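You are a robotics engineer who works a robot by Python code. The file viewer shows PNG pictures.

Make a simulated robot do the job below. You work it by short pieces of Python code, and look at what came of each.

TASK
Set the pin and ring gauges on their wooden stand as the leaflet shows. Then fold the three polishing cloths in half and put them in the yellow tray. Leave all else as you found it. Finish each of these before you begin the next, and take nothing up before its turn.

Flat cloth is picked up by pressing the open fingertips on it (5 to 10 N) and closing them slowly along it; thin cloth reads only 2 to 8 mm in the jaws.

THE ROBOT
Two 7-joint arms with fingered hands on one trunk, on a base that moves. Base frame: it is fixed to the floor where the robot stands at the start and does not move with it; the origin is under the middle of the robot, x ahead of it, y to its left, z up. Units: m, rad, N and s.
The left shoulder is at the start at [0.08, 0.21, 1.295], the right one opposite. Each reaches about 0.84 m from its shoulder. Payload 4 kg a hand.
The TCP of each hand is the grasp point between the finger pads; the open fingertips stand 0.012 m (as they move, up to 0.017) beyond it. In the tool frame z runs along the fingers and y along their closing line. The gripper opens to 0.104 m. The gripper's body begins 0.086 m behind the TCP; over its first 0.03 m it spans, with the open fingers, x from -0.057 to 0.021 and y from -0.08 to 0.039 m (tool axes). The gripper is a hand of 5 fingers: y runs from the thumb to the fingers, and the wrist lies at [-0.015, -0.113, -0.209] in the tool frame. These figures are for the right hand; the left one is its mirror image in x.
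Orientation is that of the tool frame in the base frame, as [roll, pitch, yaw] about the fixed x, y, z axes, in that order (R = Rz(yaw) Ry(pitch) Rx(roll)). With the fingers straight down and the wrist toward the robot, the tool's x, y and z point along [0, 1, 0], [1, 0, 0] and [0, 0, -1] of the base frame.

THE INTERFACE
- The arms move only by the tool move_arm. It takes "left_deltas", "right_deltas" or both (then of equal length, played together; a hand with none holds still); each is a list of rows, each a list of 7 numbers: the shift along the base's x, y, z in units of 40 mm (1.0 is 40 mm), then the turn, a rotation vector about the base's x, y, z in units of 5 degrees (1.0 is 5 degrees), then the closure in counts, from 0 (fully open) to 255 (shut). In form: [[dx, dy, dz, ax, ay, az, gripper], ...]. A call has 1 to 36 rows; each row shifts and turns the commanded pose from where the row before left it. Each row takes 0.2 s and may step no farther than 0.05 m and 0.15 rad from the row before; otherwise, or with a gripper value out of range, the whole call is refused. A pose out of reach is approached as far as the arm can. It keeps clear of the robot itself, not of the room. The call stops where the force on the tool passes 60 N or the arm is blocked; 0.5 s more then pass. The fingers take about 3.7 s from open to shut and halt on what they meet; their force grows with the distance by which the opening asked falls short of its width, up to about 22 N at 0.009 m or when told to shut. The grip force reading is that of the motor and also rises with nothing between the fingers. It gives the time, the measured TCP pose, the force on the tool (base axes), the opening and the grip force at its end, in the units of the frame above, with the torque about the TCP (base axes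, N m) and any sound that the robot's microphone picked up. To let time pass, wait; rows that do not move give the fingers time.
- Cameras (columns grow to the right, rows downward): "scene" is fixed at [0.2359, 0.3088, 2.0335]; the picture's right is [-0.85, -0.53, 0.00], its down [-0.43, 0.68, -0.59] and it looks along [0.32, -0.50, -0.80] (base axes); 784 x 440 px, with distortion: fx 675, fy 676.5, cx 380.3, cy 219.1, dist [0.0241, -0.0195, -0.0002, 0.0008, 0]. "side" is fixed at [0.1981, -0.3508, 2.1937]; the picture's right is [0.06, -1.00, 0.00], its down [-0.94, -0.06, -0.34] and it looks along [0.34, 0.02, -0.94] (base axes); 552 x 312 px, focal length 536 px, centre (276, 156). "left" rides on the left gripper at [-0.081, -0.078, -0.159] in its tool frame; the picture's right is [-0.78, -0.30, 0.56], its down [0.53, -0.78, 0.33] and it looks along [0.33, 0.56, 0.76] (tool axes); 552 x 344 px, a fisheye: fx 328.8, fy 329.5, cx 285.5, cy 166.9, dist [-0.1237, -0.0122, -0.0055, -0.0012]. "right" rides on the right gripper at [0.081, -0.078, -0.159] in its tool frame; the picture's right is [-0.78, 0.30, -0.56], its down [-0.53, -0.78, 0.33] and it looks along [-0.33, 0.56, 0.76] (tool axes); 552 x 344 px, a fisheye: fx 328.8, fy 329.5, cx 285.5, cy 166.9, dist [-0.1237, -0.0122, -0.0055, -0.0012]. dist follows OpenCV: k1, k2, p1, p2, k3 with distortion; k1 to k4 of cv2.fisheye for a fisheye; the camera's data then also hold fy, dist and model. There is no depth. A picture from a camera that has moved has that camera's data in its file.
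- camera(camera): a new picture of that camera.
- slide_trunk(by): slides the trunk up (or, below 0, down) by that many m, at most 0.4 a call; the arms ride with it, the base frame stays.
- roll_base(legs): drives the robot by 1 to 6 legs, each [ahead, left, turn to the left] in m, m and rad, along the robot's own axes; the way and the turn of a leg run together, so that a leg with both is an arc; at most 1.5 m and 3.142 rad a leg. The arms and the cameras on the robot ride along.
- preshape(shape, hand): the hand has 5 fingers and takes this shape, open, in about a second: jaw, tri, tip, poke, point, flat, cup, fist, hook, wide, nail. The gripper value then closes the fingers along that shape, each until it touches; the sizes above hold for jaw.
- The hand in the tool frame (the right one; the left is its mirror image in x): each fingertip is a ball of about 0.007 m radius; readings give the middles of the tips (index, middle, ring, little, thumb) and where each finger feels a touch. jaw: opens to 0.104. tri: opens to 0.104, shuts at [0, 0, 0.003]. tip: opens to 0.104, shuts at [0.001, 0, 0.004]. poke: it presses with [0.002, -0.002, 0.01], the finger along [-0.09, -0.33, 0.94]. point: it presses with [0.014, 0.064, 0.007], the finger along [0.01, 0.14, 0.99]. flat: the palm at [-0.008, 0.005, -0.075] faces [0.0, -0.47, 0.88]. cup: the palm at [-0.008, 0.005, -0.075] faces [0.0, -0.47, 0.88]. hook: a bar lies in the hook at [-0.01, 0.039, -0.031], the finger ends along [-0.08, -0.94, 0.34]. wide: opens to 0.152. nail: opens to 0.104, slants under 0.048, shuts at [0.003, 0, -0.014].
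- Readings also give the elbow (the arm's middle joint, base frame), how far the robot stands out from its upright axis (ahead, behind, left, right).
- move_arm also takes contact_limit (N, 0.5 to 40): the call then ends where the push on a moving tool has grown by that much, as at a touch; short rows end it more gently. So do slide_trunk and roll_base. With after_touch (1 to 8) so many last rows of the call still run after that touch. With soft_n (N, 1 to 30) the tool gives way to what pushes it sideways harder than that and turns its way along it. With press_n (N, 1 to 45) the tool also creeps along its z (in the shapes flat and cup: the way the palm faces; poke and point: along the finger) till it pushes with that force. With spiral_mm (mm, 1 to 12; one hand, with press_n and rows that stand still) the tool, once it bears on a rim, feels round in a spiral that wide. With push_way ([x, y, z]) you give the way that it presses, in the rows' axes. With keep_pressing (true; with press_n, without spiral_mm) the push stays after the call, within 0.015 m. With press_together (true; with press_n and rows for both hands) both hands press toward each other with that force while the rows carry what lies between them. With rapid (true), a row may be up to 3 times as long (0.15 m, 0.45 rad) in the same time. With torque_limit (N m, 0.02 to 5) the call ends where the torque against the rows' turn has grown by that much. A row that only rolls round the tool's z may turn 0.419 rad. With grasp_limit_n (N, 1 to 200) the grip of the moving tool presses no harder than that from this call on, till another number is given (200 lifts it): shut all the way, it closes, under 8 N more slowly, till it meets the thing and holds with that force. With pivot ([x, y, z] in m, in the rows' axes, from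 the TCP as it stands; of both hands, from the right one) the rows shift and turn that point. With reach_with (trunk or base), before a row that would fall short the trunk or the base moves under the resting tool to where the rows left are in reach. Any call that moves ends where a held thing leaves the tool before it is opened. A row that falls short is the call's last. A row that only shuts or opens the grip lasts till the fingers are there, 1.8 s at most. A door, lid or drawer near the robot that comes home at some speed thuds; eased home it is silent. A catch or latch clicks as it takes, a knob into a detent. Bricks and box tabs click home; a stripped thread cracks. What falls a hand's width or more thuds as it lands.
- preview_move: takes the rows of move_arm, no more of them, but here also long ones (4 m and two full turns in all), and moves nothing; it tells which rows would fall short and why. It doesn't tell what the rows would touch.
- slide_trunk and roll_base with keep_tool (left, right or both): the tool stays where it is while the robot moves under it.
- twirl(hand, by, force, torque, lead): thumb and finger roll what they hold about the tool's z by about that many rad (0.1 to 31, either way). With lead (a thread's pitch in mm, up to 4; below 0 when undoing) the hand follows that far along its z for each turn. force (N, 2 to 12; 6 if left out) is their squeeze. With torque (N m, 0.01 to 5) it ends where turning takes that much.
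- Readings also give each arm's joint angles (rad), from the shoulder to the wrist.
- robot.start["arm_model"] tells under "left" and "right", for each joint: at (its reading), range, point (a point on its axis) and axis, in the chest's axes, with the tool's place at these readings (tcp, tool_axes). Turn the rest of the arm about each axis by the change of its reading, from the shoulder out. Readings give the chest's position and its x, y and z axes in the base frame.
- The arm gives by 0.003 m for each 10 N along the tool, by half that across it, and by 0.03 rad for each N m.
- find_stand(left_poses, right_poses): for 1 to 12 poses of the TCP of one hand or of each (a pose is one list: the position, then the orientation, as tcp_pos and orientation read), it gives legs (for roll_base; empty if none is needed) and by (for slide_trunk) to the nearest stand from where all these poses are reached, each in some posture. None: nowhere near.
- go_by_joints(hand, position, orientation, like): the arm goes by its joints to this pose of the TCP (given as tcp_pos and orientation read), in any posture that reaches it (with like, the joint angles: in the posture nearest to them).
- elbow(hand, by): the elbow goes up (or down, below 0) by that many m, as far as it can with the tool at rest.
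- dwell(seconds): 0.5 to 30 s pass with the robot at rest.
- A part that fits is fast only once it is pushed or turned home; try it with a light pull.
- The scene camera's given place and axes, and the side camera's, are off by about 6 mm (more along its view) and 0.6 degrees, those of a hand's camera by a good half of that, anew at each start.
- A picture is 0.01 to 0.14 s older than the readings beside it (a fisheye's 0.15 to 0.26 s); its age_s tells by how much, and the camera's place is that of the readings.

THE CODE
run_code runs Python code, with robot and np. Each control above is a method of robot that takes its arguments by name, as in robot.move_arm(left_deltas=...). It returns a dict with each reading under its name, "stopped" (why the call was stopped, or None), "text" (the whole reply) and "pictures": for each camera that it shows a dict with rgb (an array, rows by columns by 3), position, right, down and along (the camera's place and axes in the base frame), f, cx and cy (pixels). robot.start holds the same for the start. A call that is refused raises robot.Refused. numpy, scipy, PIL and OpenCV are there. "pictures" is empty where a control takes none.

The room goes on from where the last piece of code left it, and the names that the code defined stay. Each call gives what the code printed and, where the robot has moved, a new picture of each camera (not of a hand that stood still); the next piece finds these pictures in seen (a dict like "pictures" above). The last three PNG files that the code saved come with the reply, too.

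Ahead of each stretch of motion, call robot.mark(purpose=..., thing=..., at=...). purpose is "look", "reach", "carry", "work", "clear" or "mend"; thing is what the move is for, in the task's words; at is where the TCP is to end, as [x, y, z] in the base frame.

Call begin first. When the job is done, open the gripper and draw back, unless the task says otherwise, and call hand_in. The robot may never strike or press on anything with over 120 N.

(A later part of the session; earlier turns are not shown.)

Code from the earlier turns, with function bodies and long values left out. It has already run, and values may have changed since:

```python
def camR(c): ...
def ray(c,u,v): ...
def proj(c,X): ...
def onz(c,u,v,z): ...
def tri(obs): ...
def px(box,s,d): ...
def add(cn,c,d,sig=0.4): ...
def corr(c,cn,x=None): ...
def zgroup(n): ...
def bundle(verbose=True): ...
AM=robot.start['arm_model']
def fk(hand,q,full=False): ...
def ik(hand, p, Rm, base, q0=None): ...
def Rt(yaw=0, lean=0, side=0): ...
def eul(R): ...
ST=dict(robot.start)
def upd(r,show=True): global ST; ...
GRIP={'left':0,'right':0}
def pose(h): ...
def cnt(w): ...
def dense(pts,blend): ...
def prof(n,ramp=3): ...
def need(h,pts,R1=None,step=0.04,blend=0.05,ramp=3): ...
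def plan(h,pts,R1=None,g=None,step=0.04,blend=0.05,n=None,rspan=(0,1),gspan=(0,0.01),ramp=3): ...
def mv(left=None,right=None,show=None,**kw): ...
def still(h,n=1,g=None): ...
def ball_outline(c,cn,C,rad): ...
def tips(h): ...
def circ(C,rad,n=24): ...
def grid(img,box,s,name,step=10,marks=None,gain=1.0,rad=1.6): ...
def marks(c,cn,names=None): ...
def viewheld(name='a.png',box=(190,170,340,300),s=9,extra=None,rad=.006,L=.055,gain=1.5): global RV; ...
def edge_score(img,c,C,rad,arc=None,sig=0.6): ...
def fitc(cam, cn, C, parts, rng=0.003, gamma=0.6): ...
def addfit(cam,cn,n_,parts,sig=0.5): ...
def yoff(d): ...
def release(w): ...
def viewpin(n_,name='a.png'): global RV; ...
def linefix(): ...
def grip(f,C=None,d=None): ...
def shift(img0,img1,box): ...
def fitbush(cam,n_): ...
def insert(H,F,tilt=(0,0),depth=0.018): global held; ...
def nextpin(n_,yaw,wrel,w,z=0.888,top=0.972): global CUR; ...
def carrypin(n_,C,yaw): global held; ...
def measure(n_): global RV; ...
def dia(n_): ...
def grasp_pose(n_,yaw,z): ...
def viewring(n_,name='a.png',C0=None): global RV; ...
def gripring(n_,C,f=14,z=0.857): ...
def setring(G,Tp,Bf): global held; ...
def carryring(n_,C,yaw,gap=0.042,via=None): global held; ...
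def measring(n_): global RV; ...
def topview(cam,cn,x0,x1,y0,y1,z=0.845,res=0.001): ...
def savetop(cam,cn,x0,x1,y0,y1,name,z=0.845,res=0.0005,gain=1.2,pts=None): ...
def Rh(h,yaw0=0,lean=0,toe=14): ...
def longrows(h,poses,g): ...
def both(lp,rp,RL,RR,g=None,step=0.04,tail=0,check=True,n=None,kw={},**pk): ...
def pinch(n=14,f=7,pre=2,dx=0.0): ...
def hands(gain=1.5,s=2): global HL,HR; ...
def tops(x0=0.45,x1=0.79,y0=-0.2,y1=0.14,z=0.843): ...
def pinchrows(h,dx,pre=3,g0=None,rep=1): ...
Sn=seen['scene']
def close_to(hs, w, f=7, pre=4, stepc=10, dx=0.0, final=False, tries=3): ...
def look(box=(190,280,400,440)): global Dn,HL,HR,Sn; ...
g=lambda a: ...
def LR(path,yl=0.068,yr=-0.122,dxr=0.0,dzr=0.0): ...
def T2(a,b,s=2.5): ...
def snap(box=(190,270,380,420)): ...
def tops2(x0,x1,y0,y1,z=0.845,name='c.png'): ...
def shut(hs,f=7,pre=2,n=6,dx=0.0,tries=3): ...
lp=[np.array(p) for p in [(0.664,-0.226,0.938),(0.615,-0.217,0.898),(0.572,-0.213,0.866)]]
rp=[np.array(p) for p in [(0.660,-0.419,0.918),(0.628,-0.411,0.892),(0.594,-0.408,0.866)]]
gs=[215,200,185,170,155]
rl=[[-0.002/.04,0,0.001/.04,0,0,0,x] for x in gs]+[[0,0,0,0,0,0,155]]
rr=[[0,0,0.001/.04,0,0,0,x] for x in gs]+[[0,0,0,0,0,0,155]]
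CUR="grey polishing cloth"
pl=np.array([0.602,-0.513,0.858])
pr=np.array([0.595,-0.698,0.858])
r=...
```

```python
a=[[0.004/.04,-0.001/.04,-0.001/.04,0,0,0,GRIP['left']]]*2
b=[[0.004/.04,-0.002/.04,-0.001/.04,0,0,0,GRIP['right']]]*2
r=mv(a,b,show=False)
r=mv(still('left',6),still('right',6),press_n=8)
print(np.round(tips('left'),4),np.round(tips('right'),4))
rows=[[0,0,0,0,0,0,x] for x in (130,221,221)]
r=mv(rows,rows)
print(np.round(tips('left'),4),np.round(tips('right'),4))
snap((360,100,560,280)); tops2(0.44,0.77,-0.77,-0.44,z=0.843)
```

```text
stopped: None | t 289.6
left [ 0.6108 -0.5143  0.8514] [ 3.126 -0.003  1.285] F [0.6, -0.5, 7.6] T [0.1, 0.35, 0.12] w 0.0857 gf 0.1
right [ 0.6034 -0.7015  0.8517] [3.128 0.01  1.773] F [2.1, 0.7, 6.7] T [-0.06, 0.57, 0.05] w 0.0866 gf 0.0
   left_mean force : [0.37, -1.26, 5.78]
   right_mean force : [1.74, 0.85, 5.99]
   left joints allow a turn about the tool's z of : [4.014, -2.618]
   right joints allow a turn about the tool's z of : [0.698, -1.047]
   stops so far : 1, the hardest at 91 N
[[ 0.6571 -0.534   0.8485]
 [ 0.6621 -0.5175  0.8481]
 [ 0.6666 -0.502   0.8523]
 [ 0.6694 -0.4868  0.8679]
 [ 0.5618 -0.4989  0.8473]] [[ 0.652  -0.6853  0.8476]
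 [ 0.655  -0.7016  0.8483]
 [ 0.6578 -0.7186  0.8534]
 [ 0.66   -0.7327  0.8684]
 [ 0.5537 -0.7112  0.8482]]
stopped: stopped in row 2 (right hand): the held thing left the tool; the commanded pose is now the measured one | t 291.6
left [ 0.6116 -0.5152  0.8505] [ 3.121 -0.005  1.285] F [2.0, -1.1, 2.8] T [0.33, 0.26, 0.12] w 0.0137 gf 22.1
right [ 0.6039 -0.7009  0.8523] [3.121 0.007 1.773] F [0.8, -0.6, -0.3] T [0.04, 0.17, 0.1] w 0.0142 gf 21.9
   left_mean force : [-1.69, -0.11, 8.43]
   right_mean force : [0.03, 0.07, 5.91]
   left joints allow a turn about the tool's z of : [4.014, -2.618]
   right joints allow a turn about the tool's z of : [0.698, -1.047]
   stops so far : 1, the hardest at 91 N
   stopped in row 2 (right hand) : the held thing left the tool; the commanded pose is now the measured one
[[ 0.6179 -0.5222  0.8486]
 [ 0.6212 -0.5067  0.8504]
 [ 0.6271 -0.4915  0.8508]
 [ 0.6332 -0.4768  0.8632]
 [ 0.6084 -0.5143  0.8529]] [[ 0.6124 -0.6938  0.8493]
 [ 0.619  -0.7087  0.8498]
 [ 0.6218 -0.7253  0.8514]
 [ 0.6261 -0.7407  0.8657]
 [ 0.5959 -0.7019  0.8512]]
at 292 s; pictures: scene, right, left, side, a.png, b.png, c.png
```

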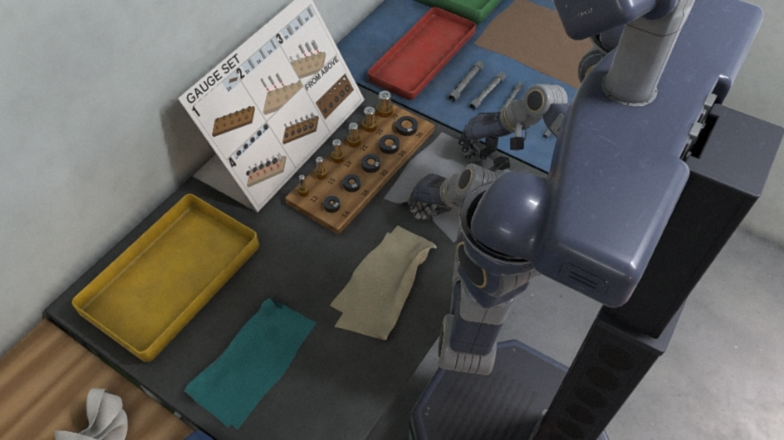

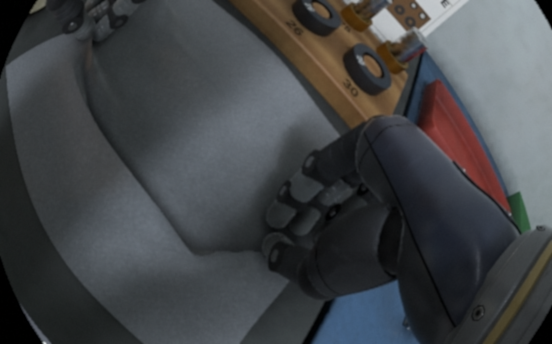

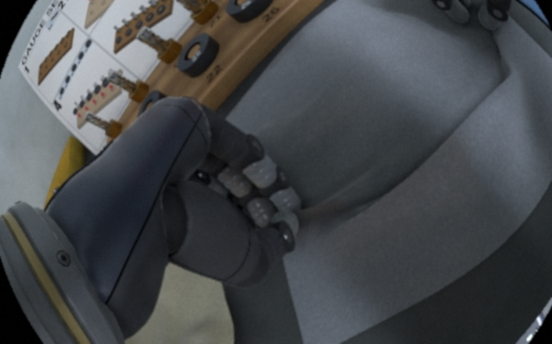

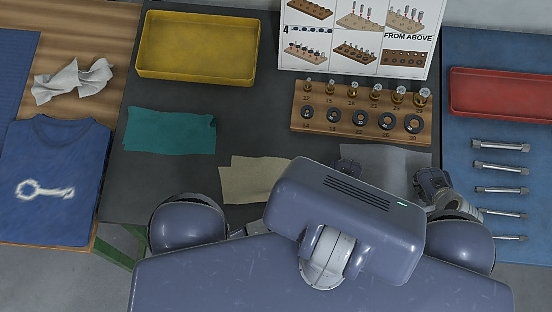

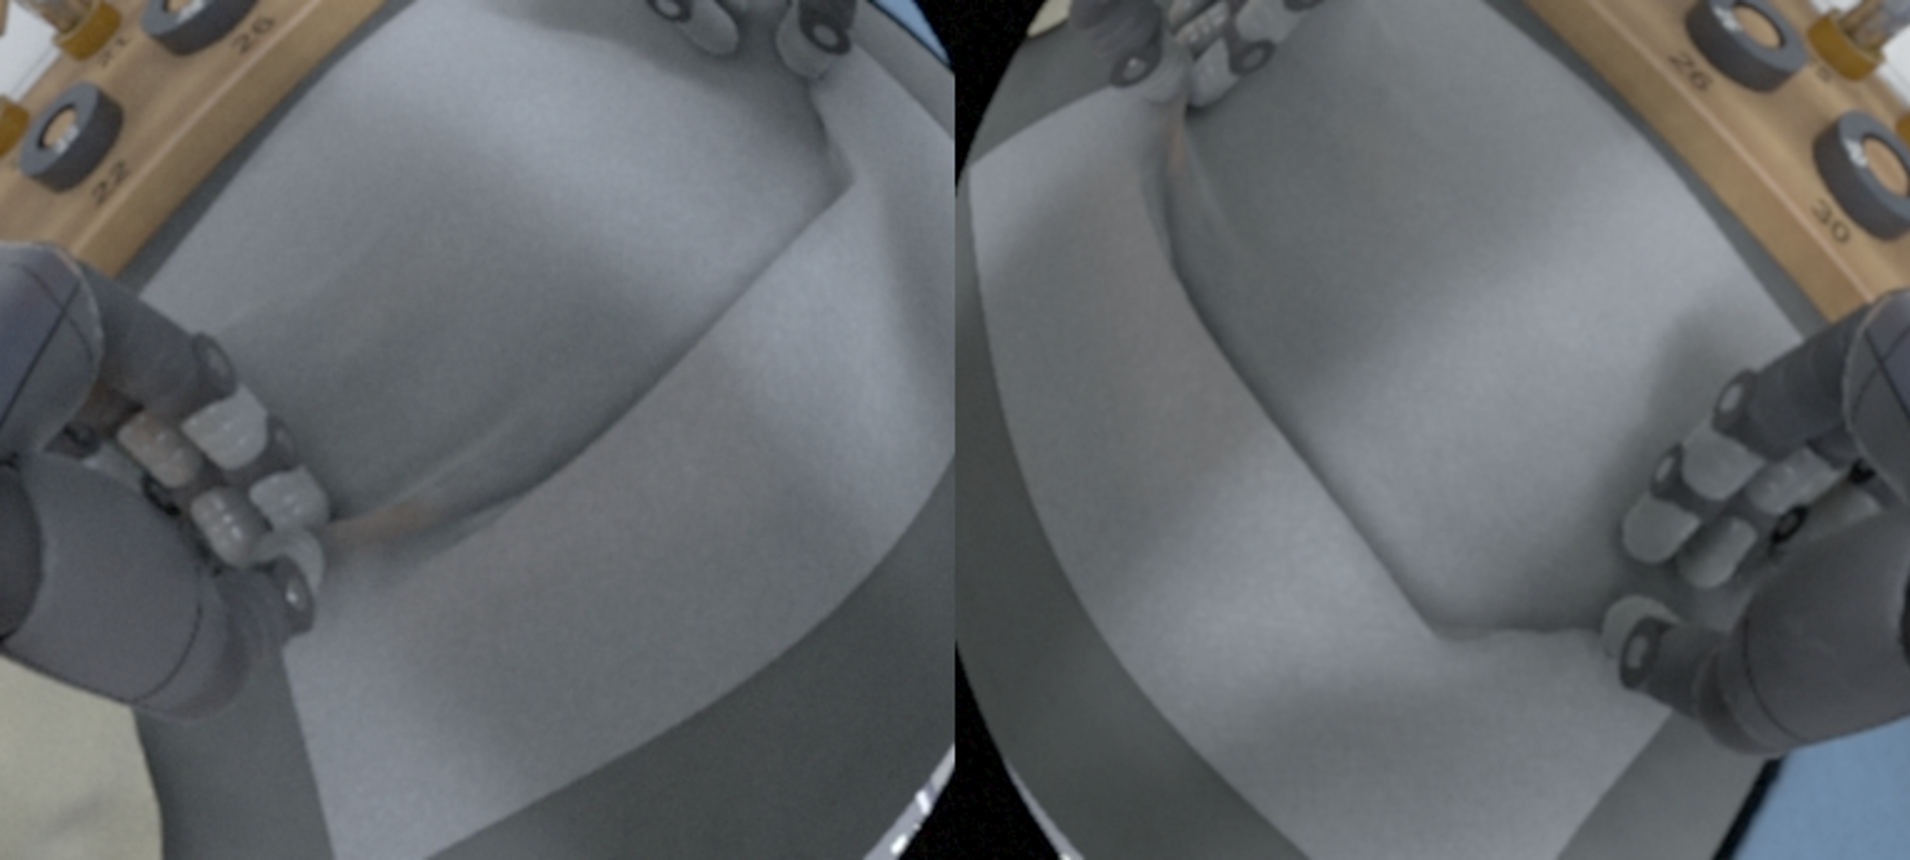

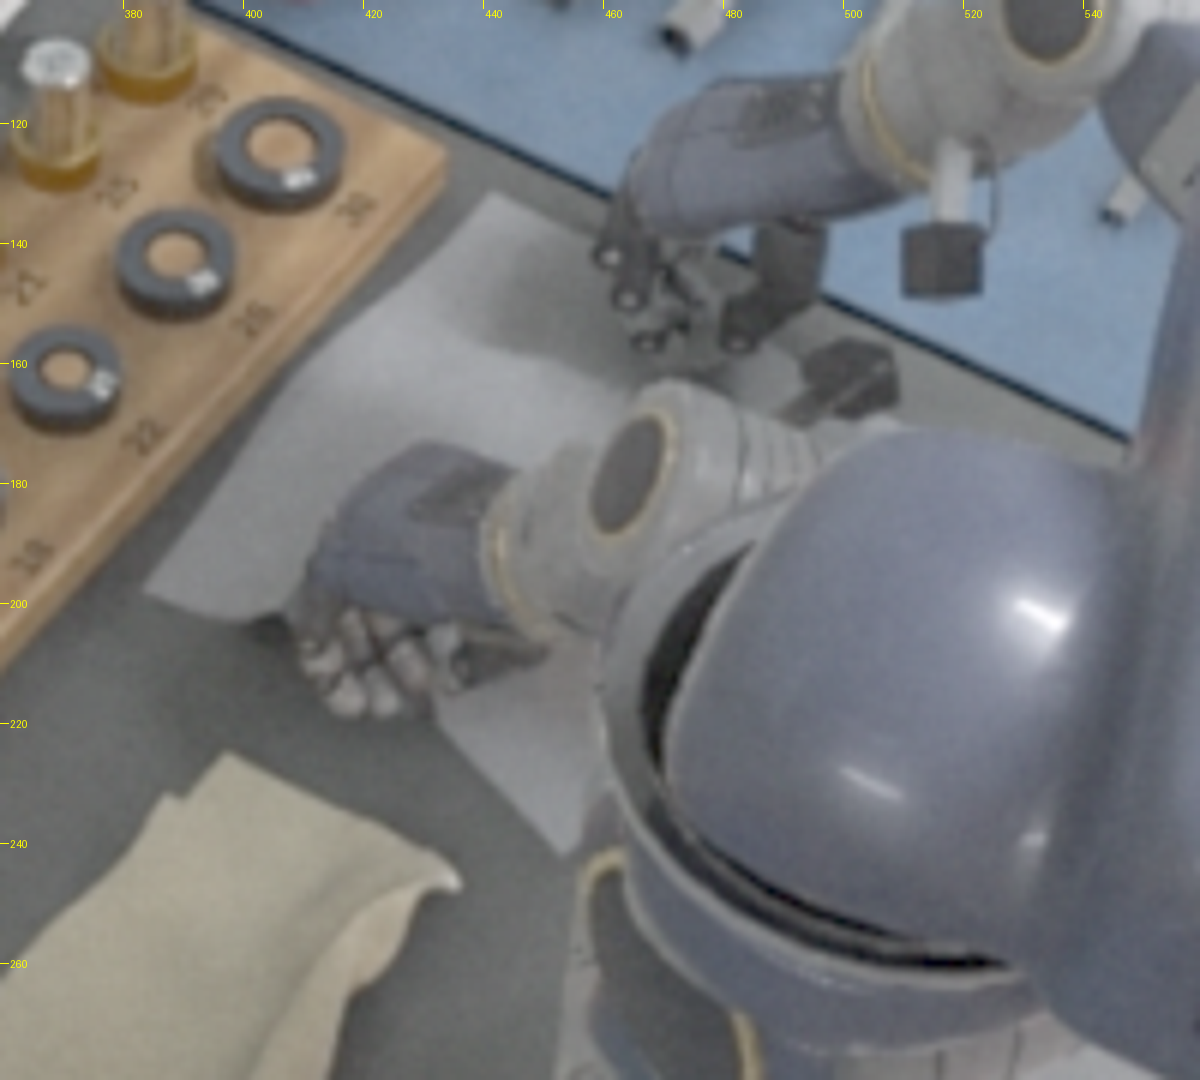

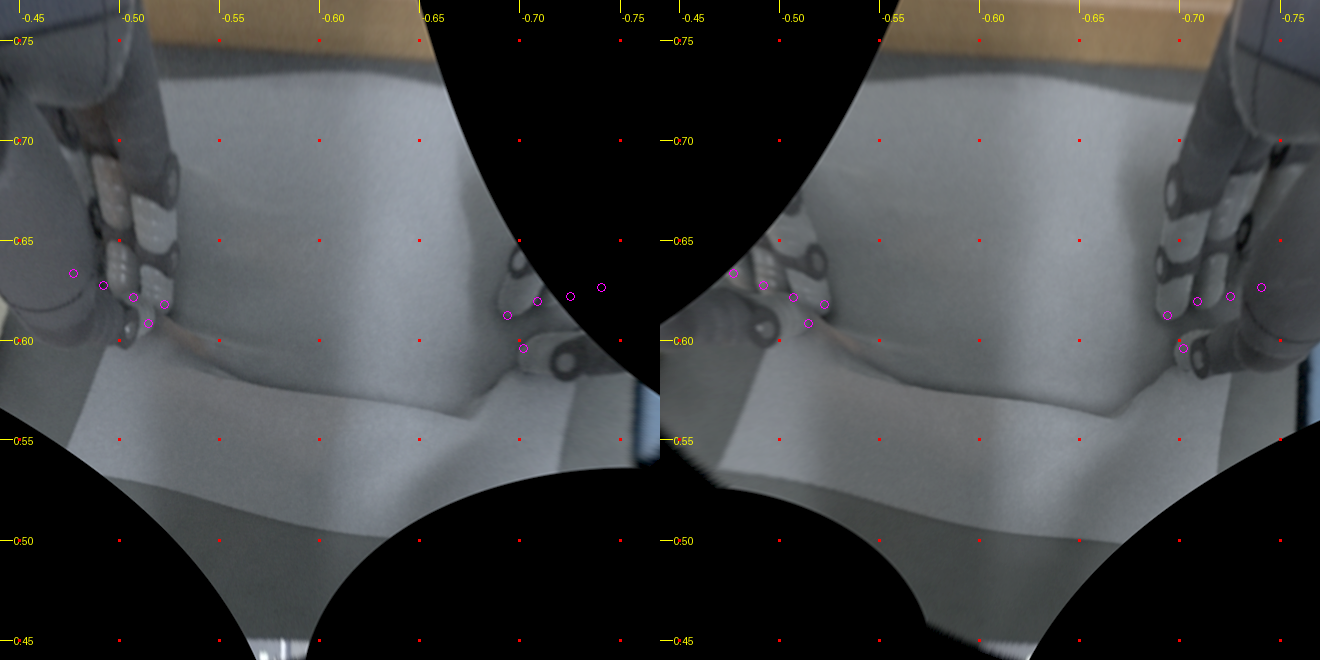

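```python
look()
grid(HR['rgb'],(170,160,360,330),7,'a.png',gain=2.0,step=10)
grid(HL['rgb'],(420,0,552,110),9,'b.png',gain=1.8,step=10)
grid(Sn['rgb'],(440,120,520,190),14,'c.png',gain=2.0,step=10)
print(r['text'])
```

```text
clock: 291.6
left_tcp_pos: [0.6116, -0.5152, 0.8505]
left_orientation: [3.121, -0.005, 1.285]
left_wrist_force: [2.0, -1.1, 2.8]
left_mean force: [-1.69, -0.11, 8.43]
left_wrist_torque: [0.33, 0.26, 0.12]
left_gripper_width: 0.0137
left_grasp_force: 22.1
left_shape: jaw
left_fingertips: [[-0.0049, 0.008, 0.002], [0.0109, 0.0068, 0.0003], [0.0271, 0.0082, 0.0], [0.043, 0.0101, -0.0123], [0.0, -0.0033, -0.0025]]
left_joint angles: [-0.492, 0.112, -0.642, 1.627, -0.447, -1.283, 0.897]
left_elbow: [0.382, -0.199, 0.995]
right_tcp_pos: [0.6039, -0.7009, 0.8523]
right_orientation: [3.121, 0.007, 1.773]
right_wrist_force: [0.8, -0.6, -0.3]
right_mean force: [0.03, 0.07, 5.91]
right_wrist_torque: [0.04, 0.17, 0.1]
right_gripper_width: 0.0142
right_grasp_force: 21.9
right_shape: jaw
right_fingertips: [[0.0053, 0.0097, 0.0032], [-0.0107, 0.0132, 0.0028], [-0.0275, 0.0126, 0.0014], [-0.0435, 0.014, -0.0128], [0.0006, -0.0081, 0.0009]]
right_joint angles: [0.133, -0.4, 0.403, 1.99, 0.613, -1.119, -0.808]
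right_elbow: [0.227, -0.595, 1.026]
left joints allow a turn about the tool's z of: [4.014, -2.618]
right joints allow a turn about the tool's z of: [0.698, -1.047]
trunk travel left (down, up): [-0.67, 0.17]
robot x, y, heading: [0.2811, -0.4142, -0.008]
stands out: [0.38, 0.27, 0.3, 0.38]
chest position: [0.281, -0.4118, 1.2946]
chest axes: [[1.0, -0.0058, -0.0007], [0.0058, 1.0, 0.0006], [0.0007, -0.0006, 1.0]]
stops so far: 1, the hardest at 91 N
stopped in row 2 (right hand): the held thing left the tool; the commanded pose is now the measured one
at 292 s; pictures: a.png, b.png, c.png
```

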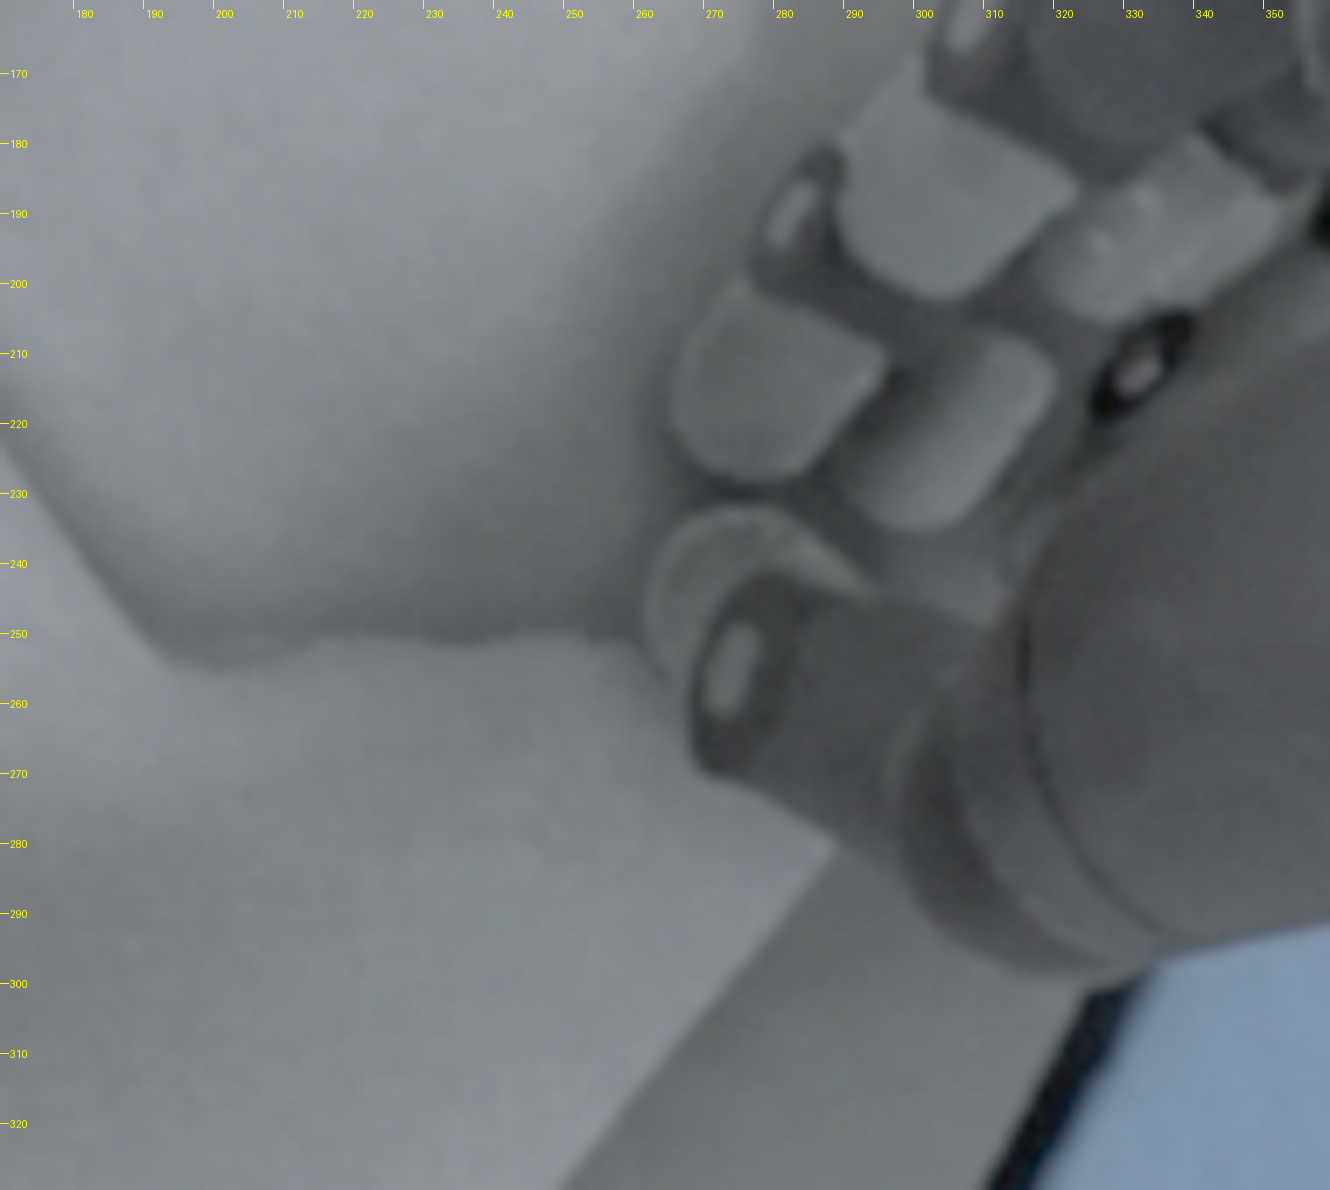

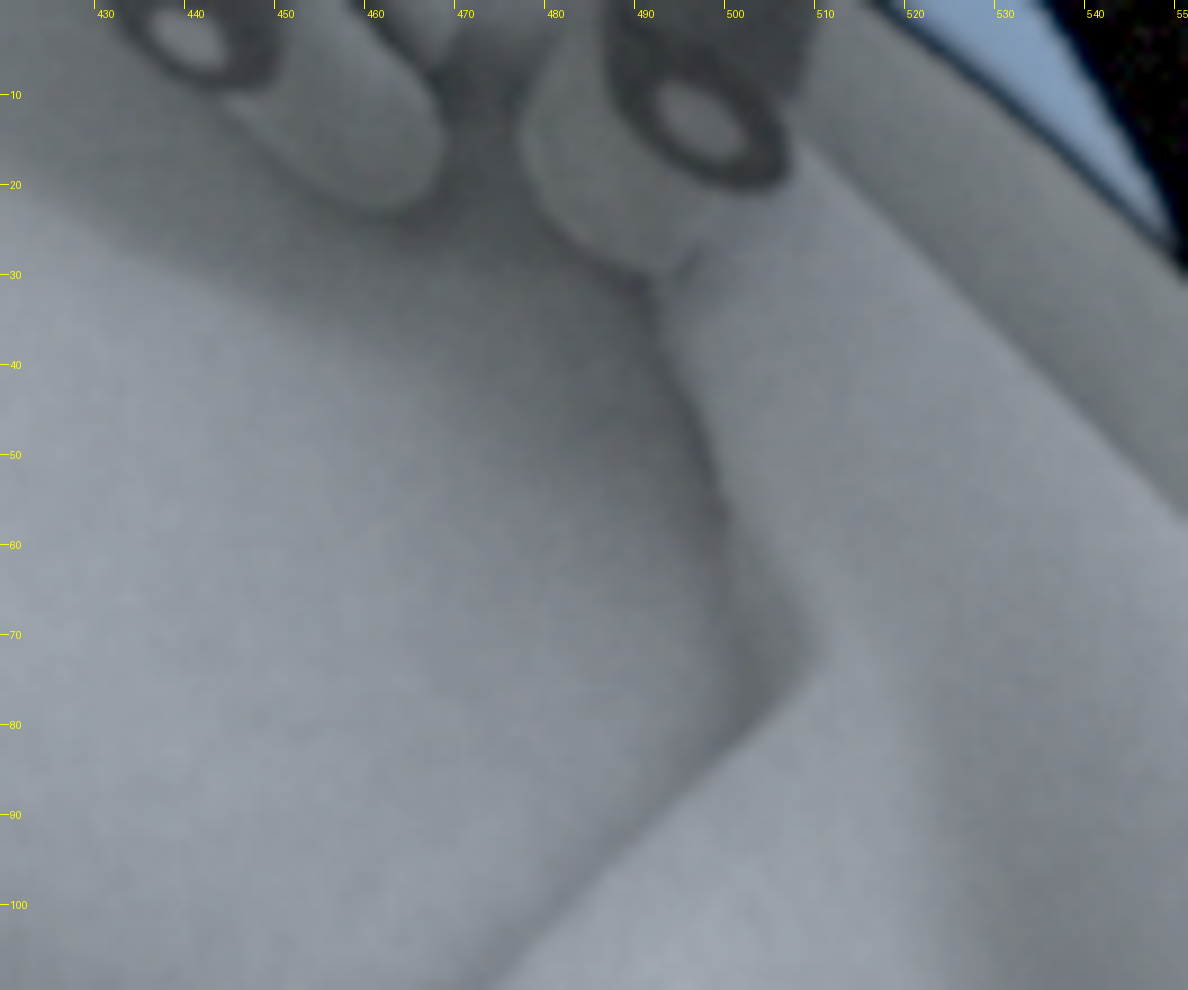

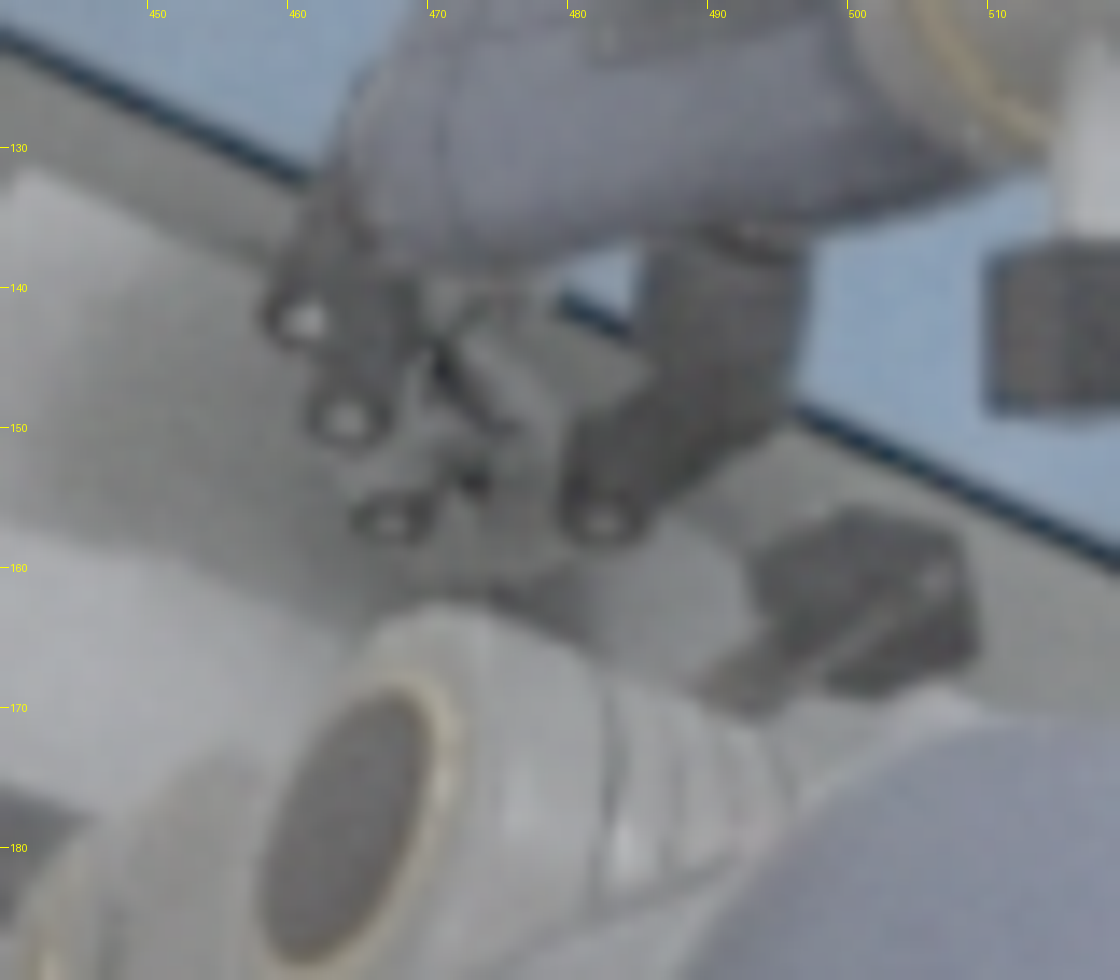

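```python
robot.mark(purpose="work",thing=CUR,at=[0.612,-0.515,0.866])
a=[[0,0,d/.04,0,0,0,255] for d in (0.002,0.002,0.003,0.004,0.004,0,0)]
b=[[0,0,d/.04,0,0,0,255] for d in (0.000,0.001,0.003,0.005,0.005,0,0)]
r=mv(a,b)
print(r['left_fingertips'],r['right_fingertips'])
snap((360,100,560,280)); tops2(0.44,0.77,-0.77,-0.44,z=0.843)
```

```text
stopped: None | t 293.7
left [ 0.6113 -0.5154  0.8647] [ 3.122 -0.005  1.283] F [1.1, -1.1, -0.4] T [-0.03, 0.25, -0.02] w 0.0 gf 22.5
right [ 0.6044 -0.7007  0.8653] [3.119 0.007 1.775] F [-0.4, -0.7, 1.4] T [0.22, 0.09, 0.15] w 0.0 gf 2.7
   left_mean force : [0.86, -1.16, -0.3]
   right_mean force : [-0.15, -0.57, 1.25]
   left joints allow a turn about the tool's z of : [4.014, -1.222]
   right joints allow a turn about the tool's z of : [0.873, -1.047]
   stops so far : 1, the hardest at 91 N
[[-0.0069, 0.0025, 0.0043], [0.0098, 0.0021, 0.0044], [0.0277, -0.0002, 0.0008], [0.0424, 0.0019, -0.0129], [0.0008, -0.0038, 0.0007]] [[0.0071, 0.0043, 0.005], [-0.0118, 0.0035, 0.004], [-0.0273, 0.003, 0.0003], [-0.0432, 0.0067, -0.0117], [-0.0009, -0.0041, 0.0027]]
at 294 s; pictures: scene, right, left, side, a.png, b.png, c.png
```

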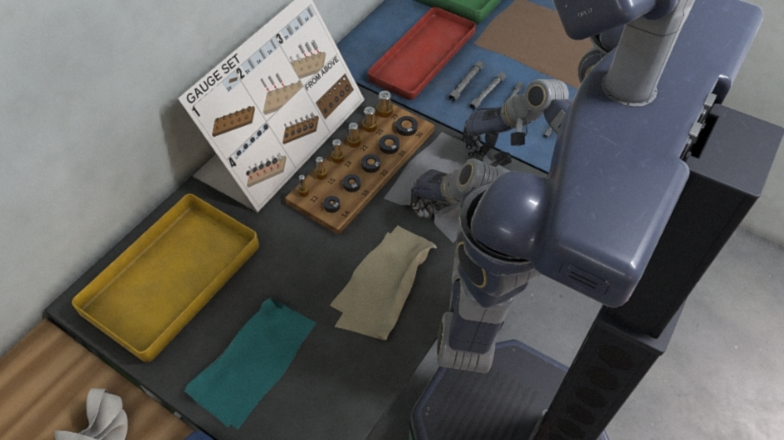

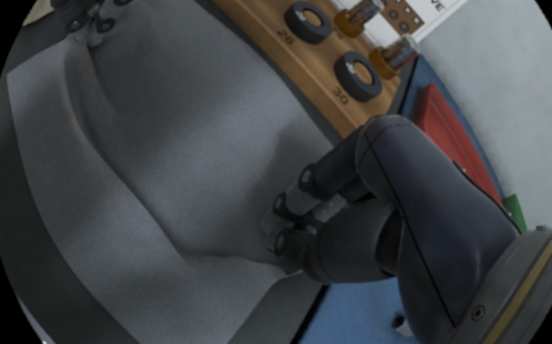

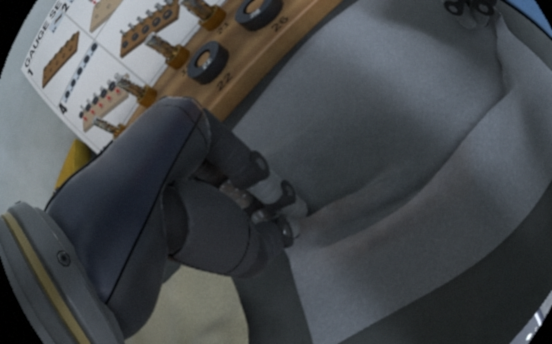

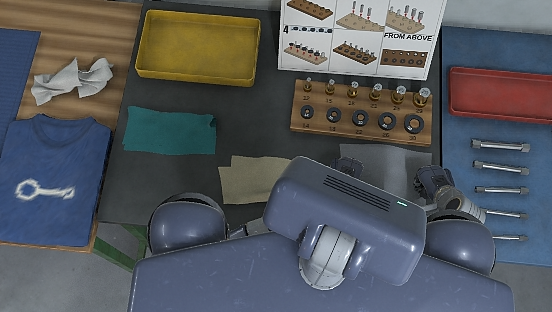

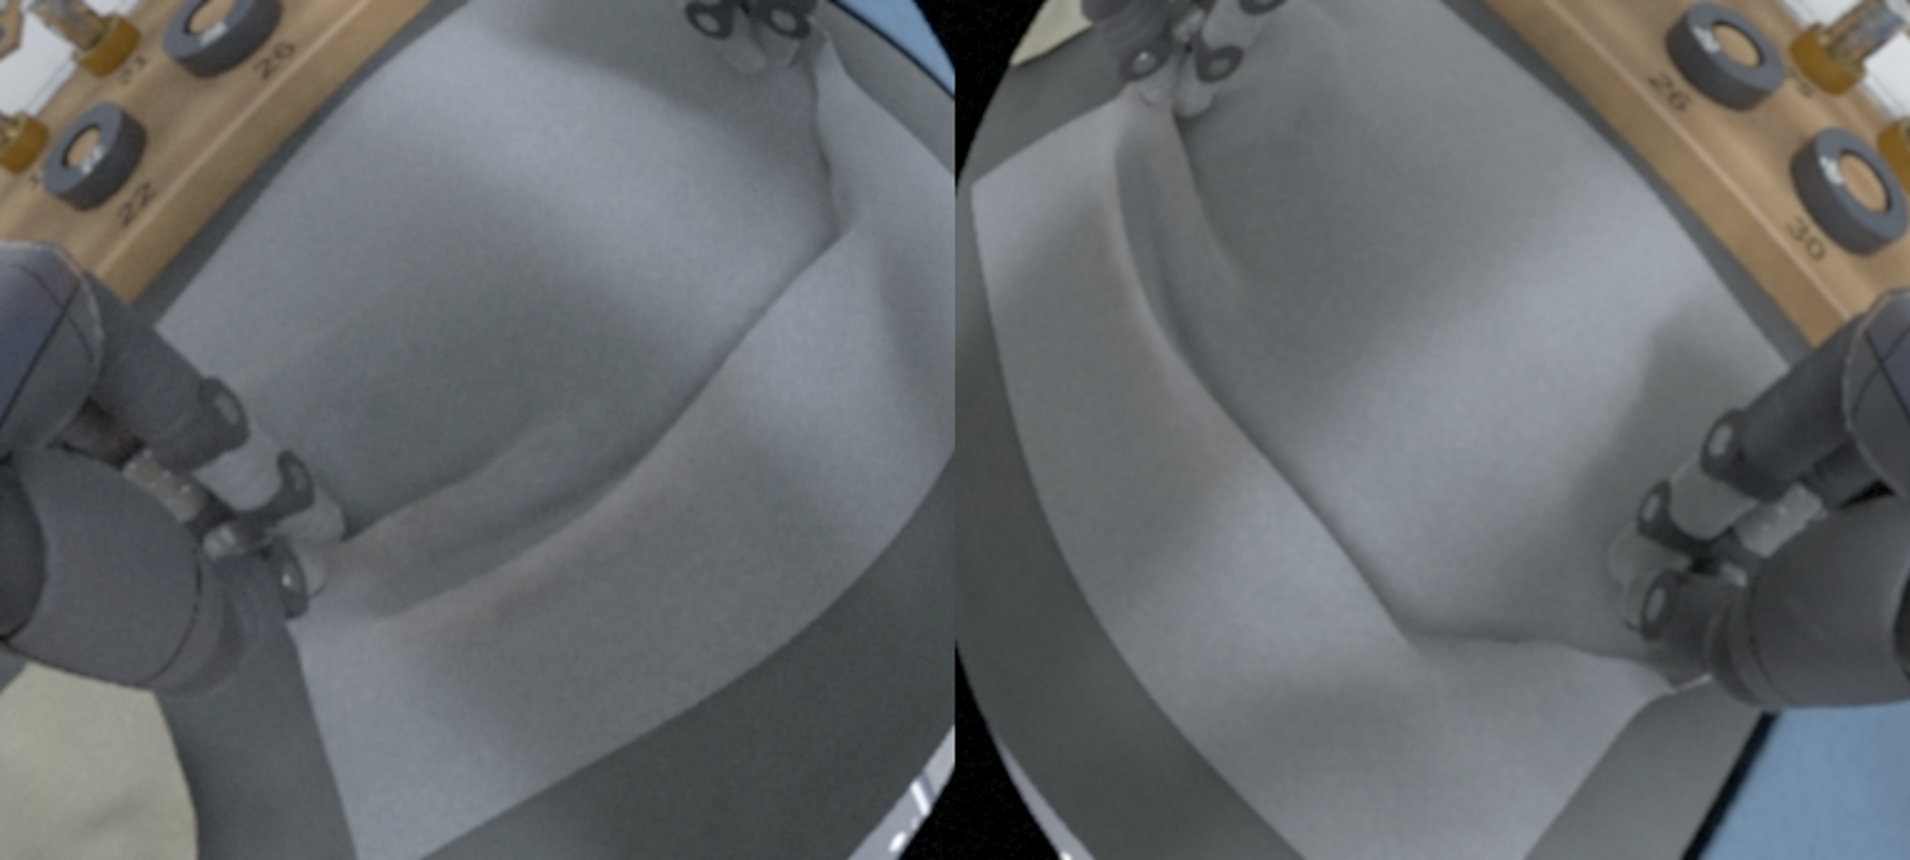

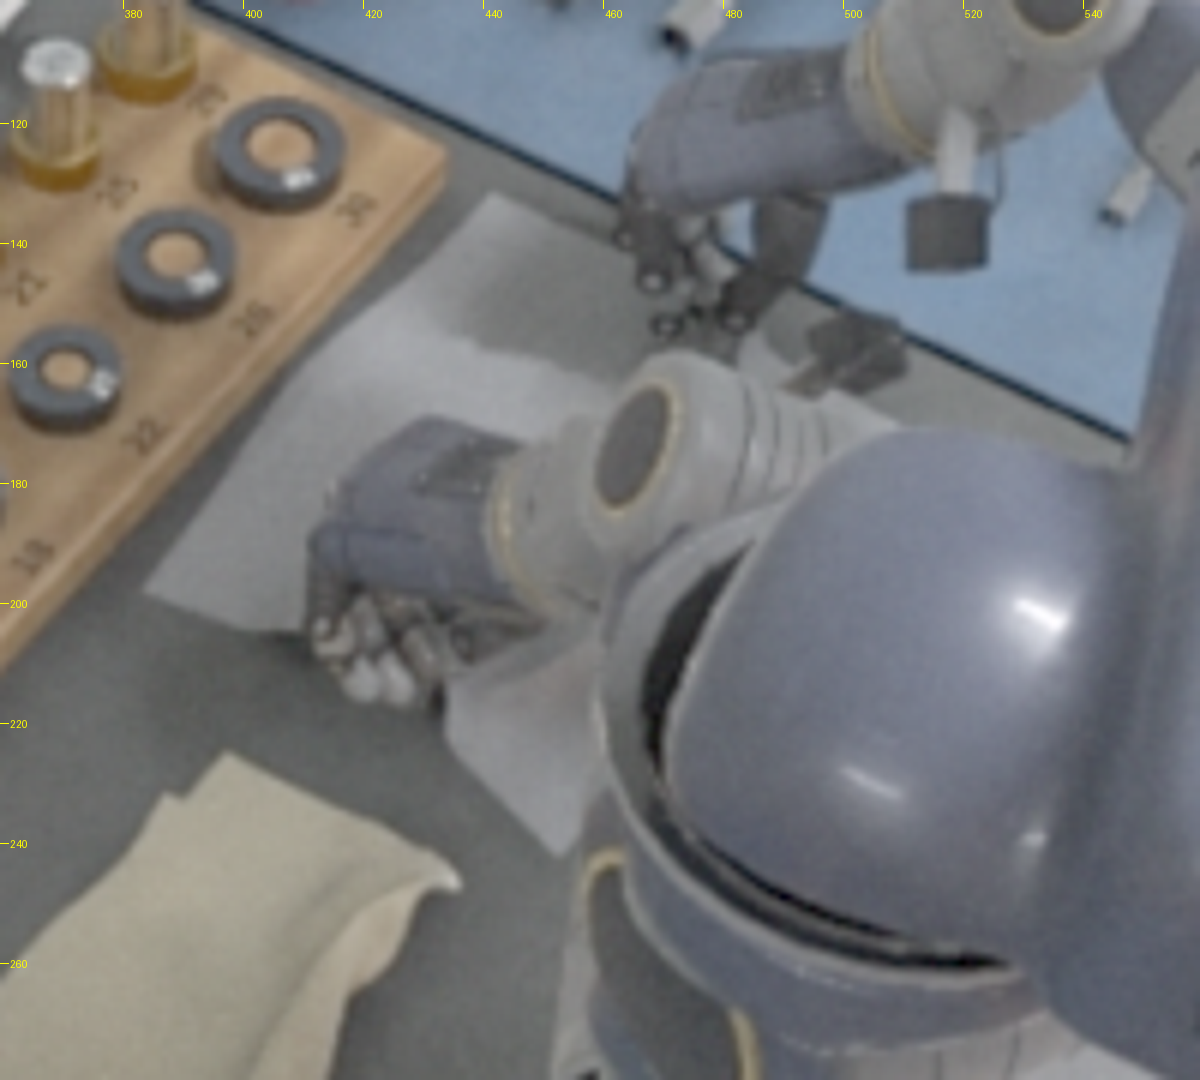

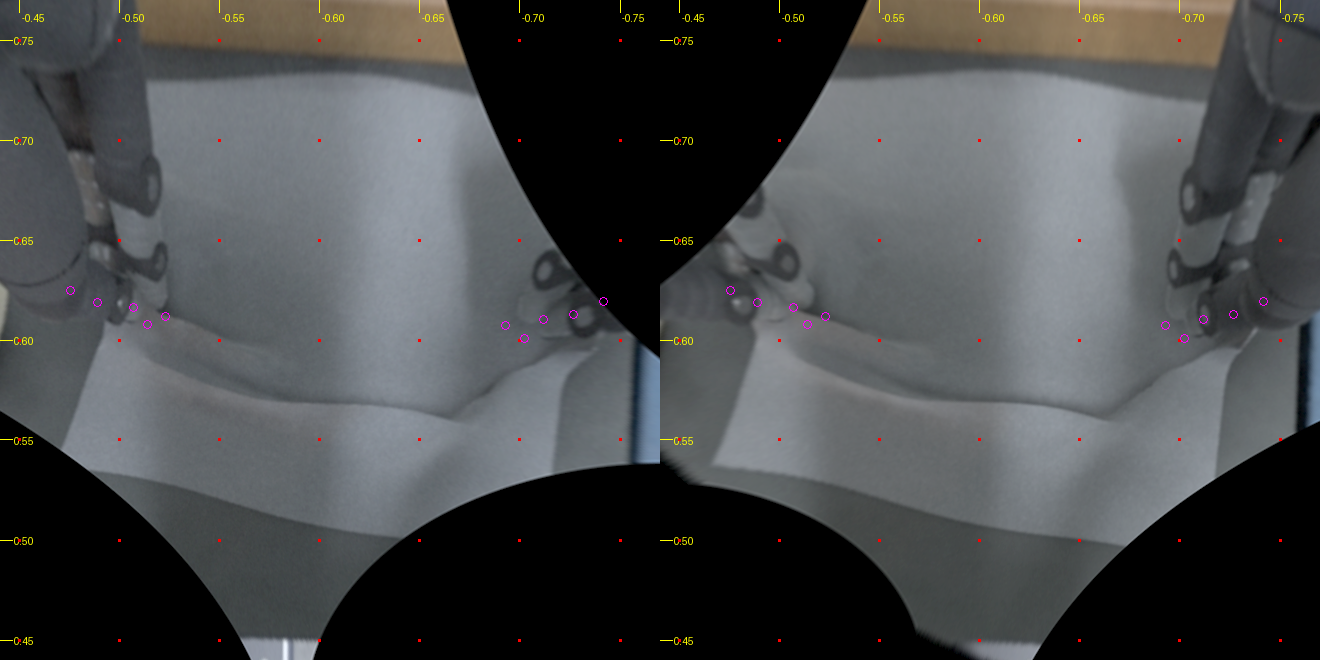

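```python
robot.mark(purpose="mend",thing=CUR,at=[0.586,-0.708,0.874])
g1=round(cnt(0.044))
rows=plan('right',[np.array([0.602,-0.702,0.876]),np.array([0.586,-0.708,0.876])],Rh('right',2,1.0),g=g1,n=7,blend=0.005,ramp=2,gspan=(0,0.3))+still('right',3,g1)
r=mv(None,rows)
snap((360,100,560,280)); tops2(0.47,0.68,-0.78,-0.60,z=0.843)
grid(HR['rgb'],(130,150,360,344),6,'a.png',gain=2.0,step=10)
grid(HL['rgb'],(420,0,552,130),9,'b.png',gain=1.8,step=10)
print(np.round(tips('right'),4))
```

```text
stopped: None | t 295.9
right [ 0.5859 -0.7083  0.8763] [3.122 0.005 1.852] F [0.6, 0.1, 1.2] T [0.21, 0.2, 0.04] w 0.0433 gf 0.0
   left_mean force : [0.99, -1.13, -0.36]
   right_mean force : [0.47, 0.16, 1.19]
   right joints allow a turn about the tool's z of : [0.698, -0.873]
   stops so far : 1, the hardest at 91 N
[[ 0.6119 -0.6945  0.8721]
 [ 0.6165 -0.7106  0.8736]
 [ 0.622  -0.7276  0.8772]
 [ 0.6287 -0.7408  0.89  ]
 [ 0.5571 -0.7166  0.8725]]
at 296 s; pictures: scene, right, side, c.png, a.png, b.png
```

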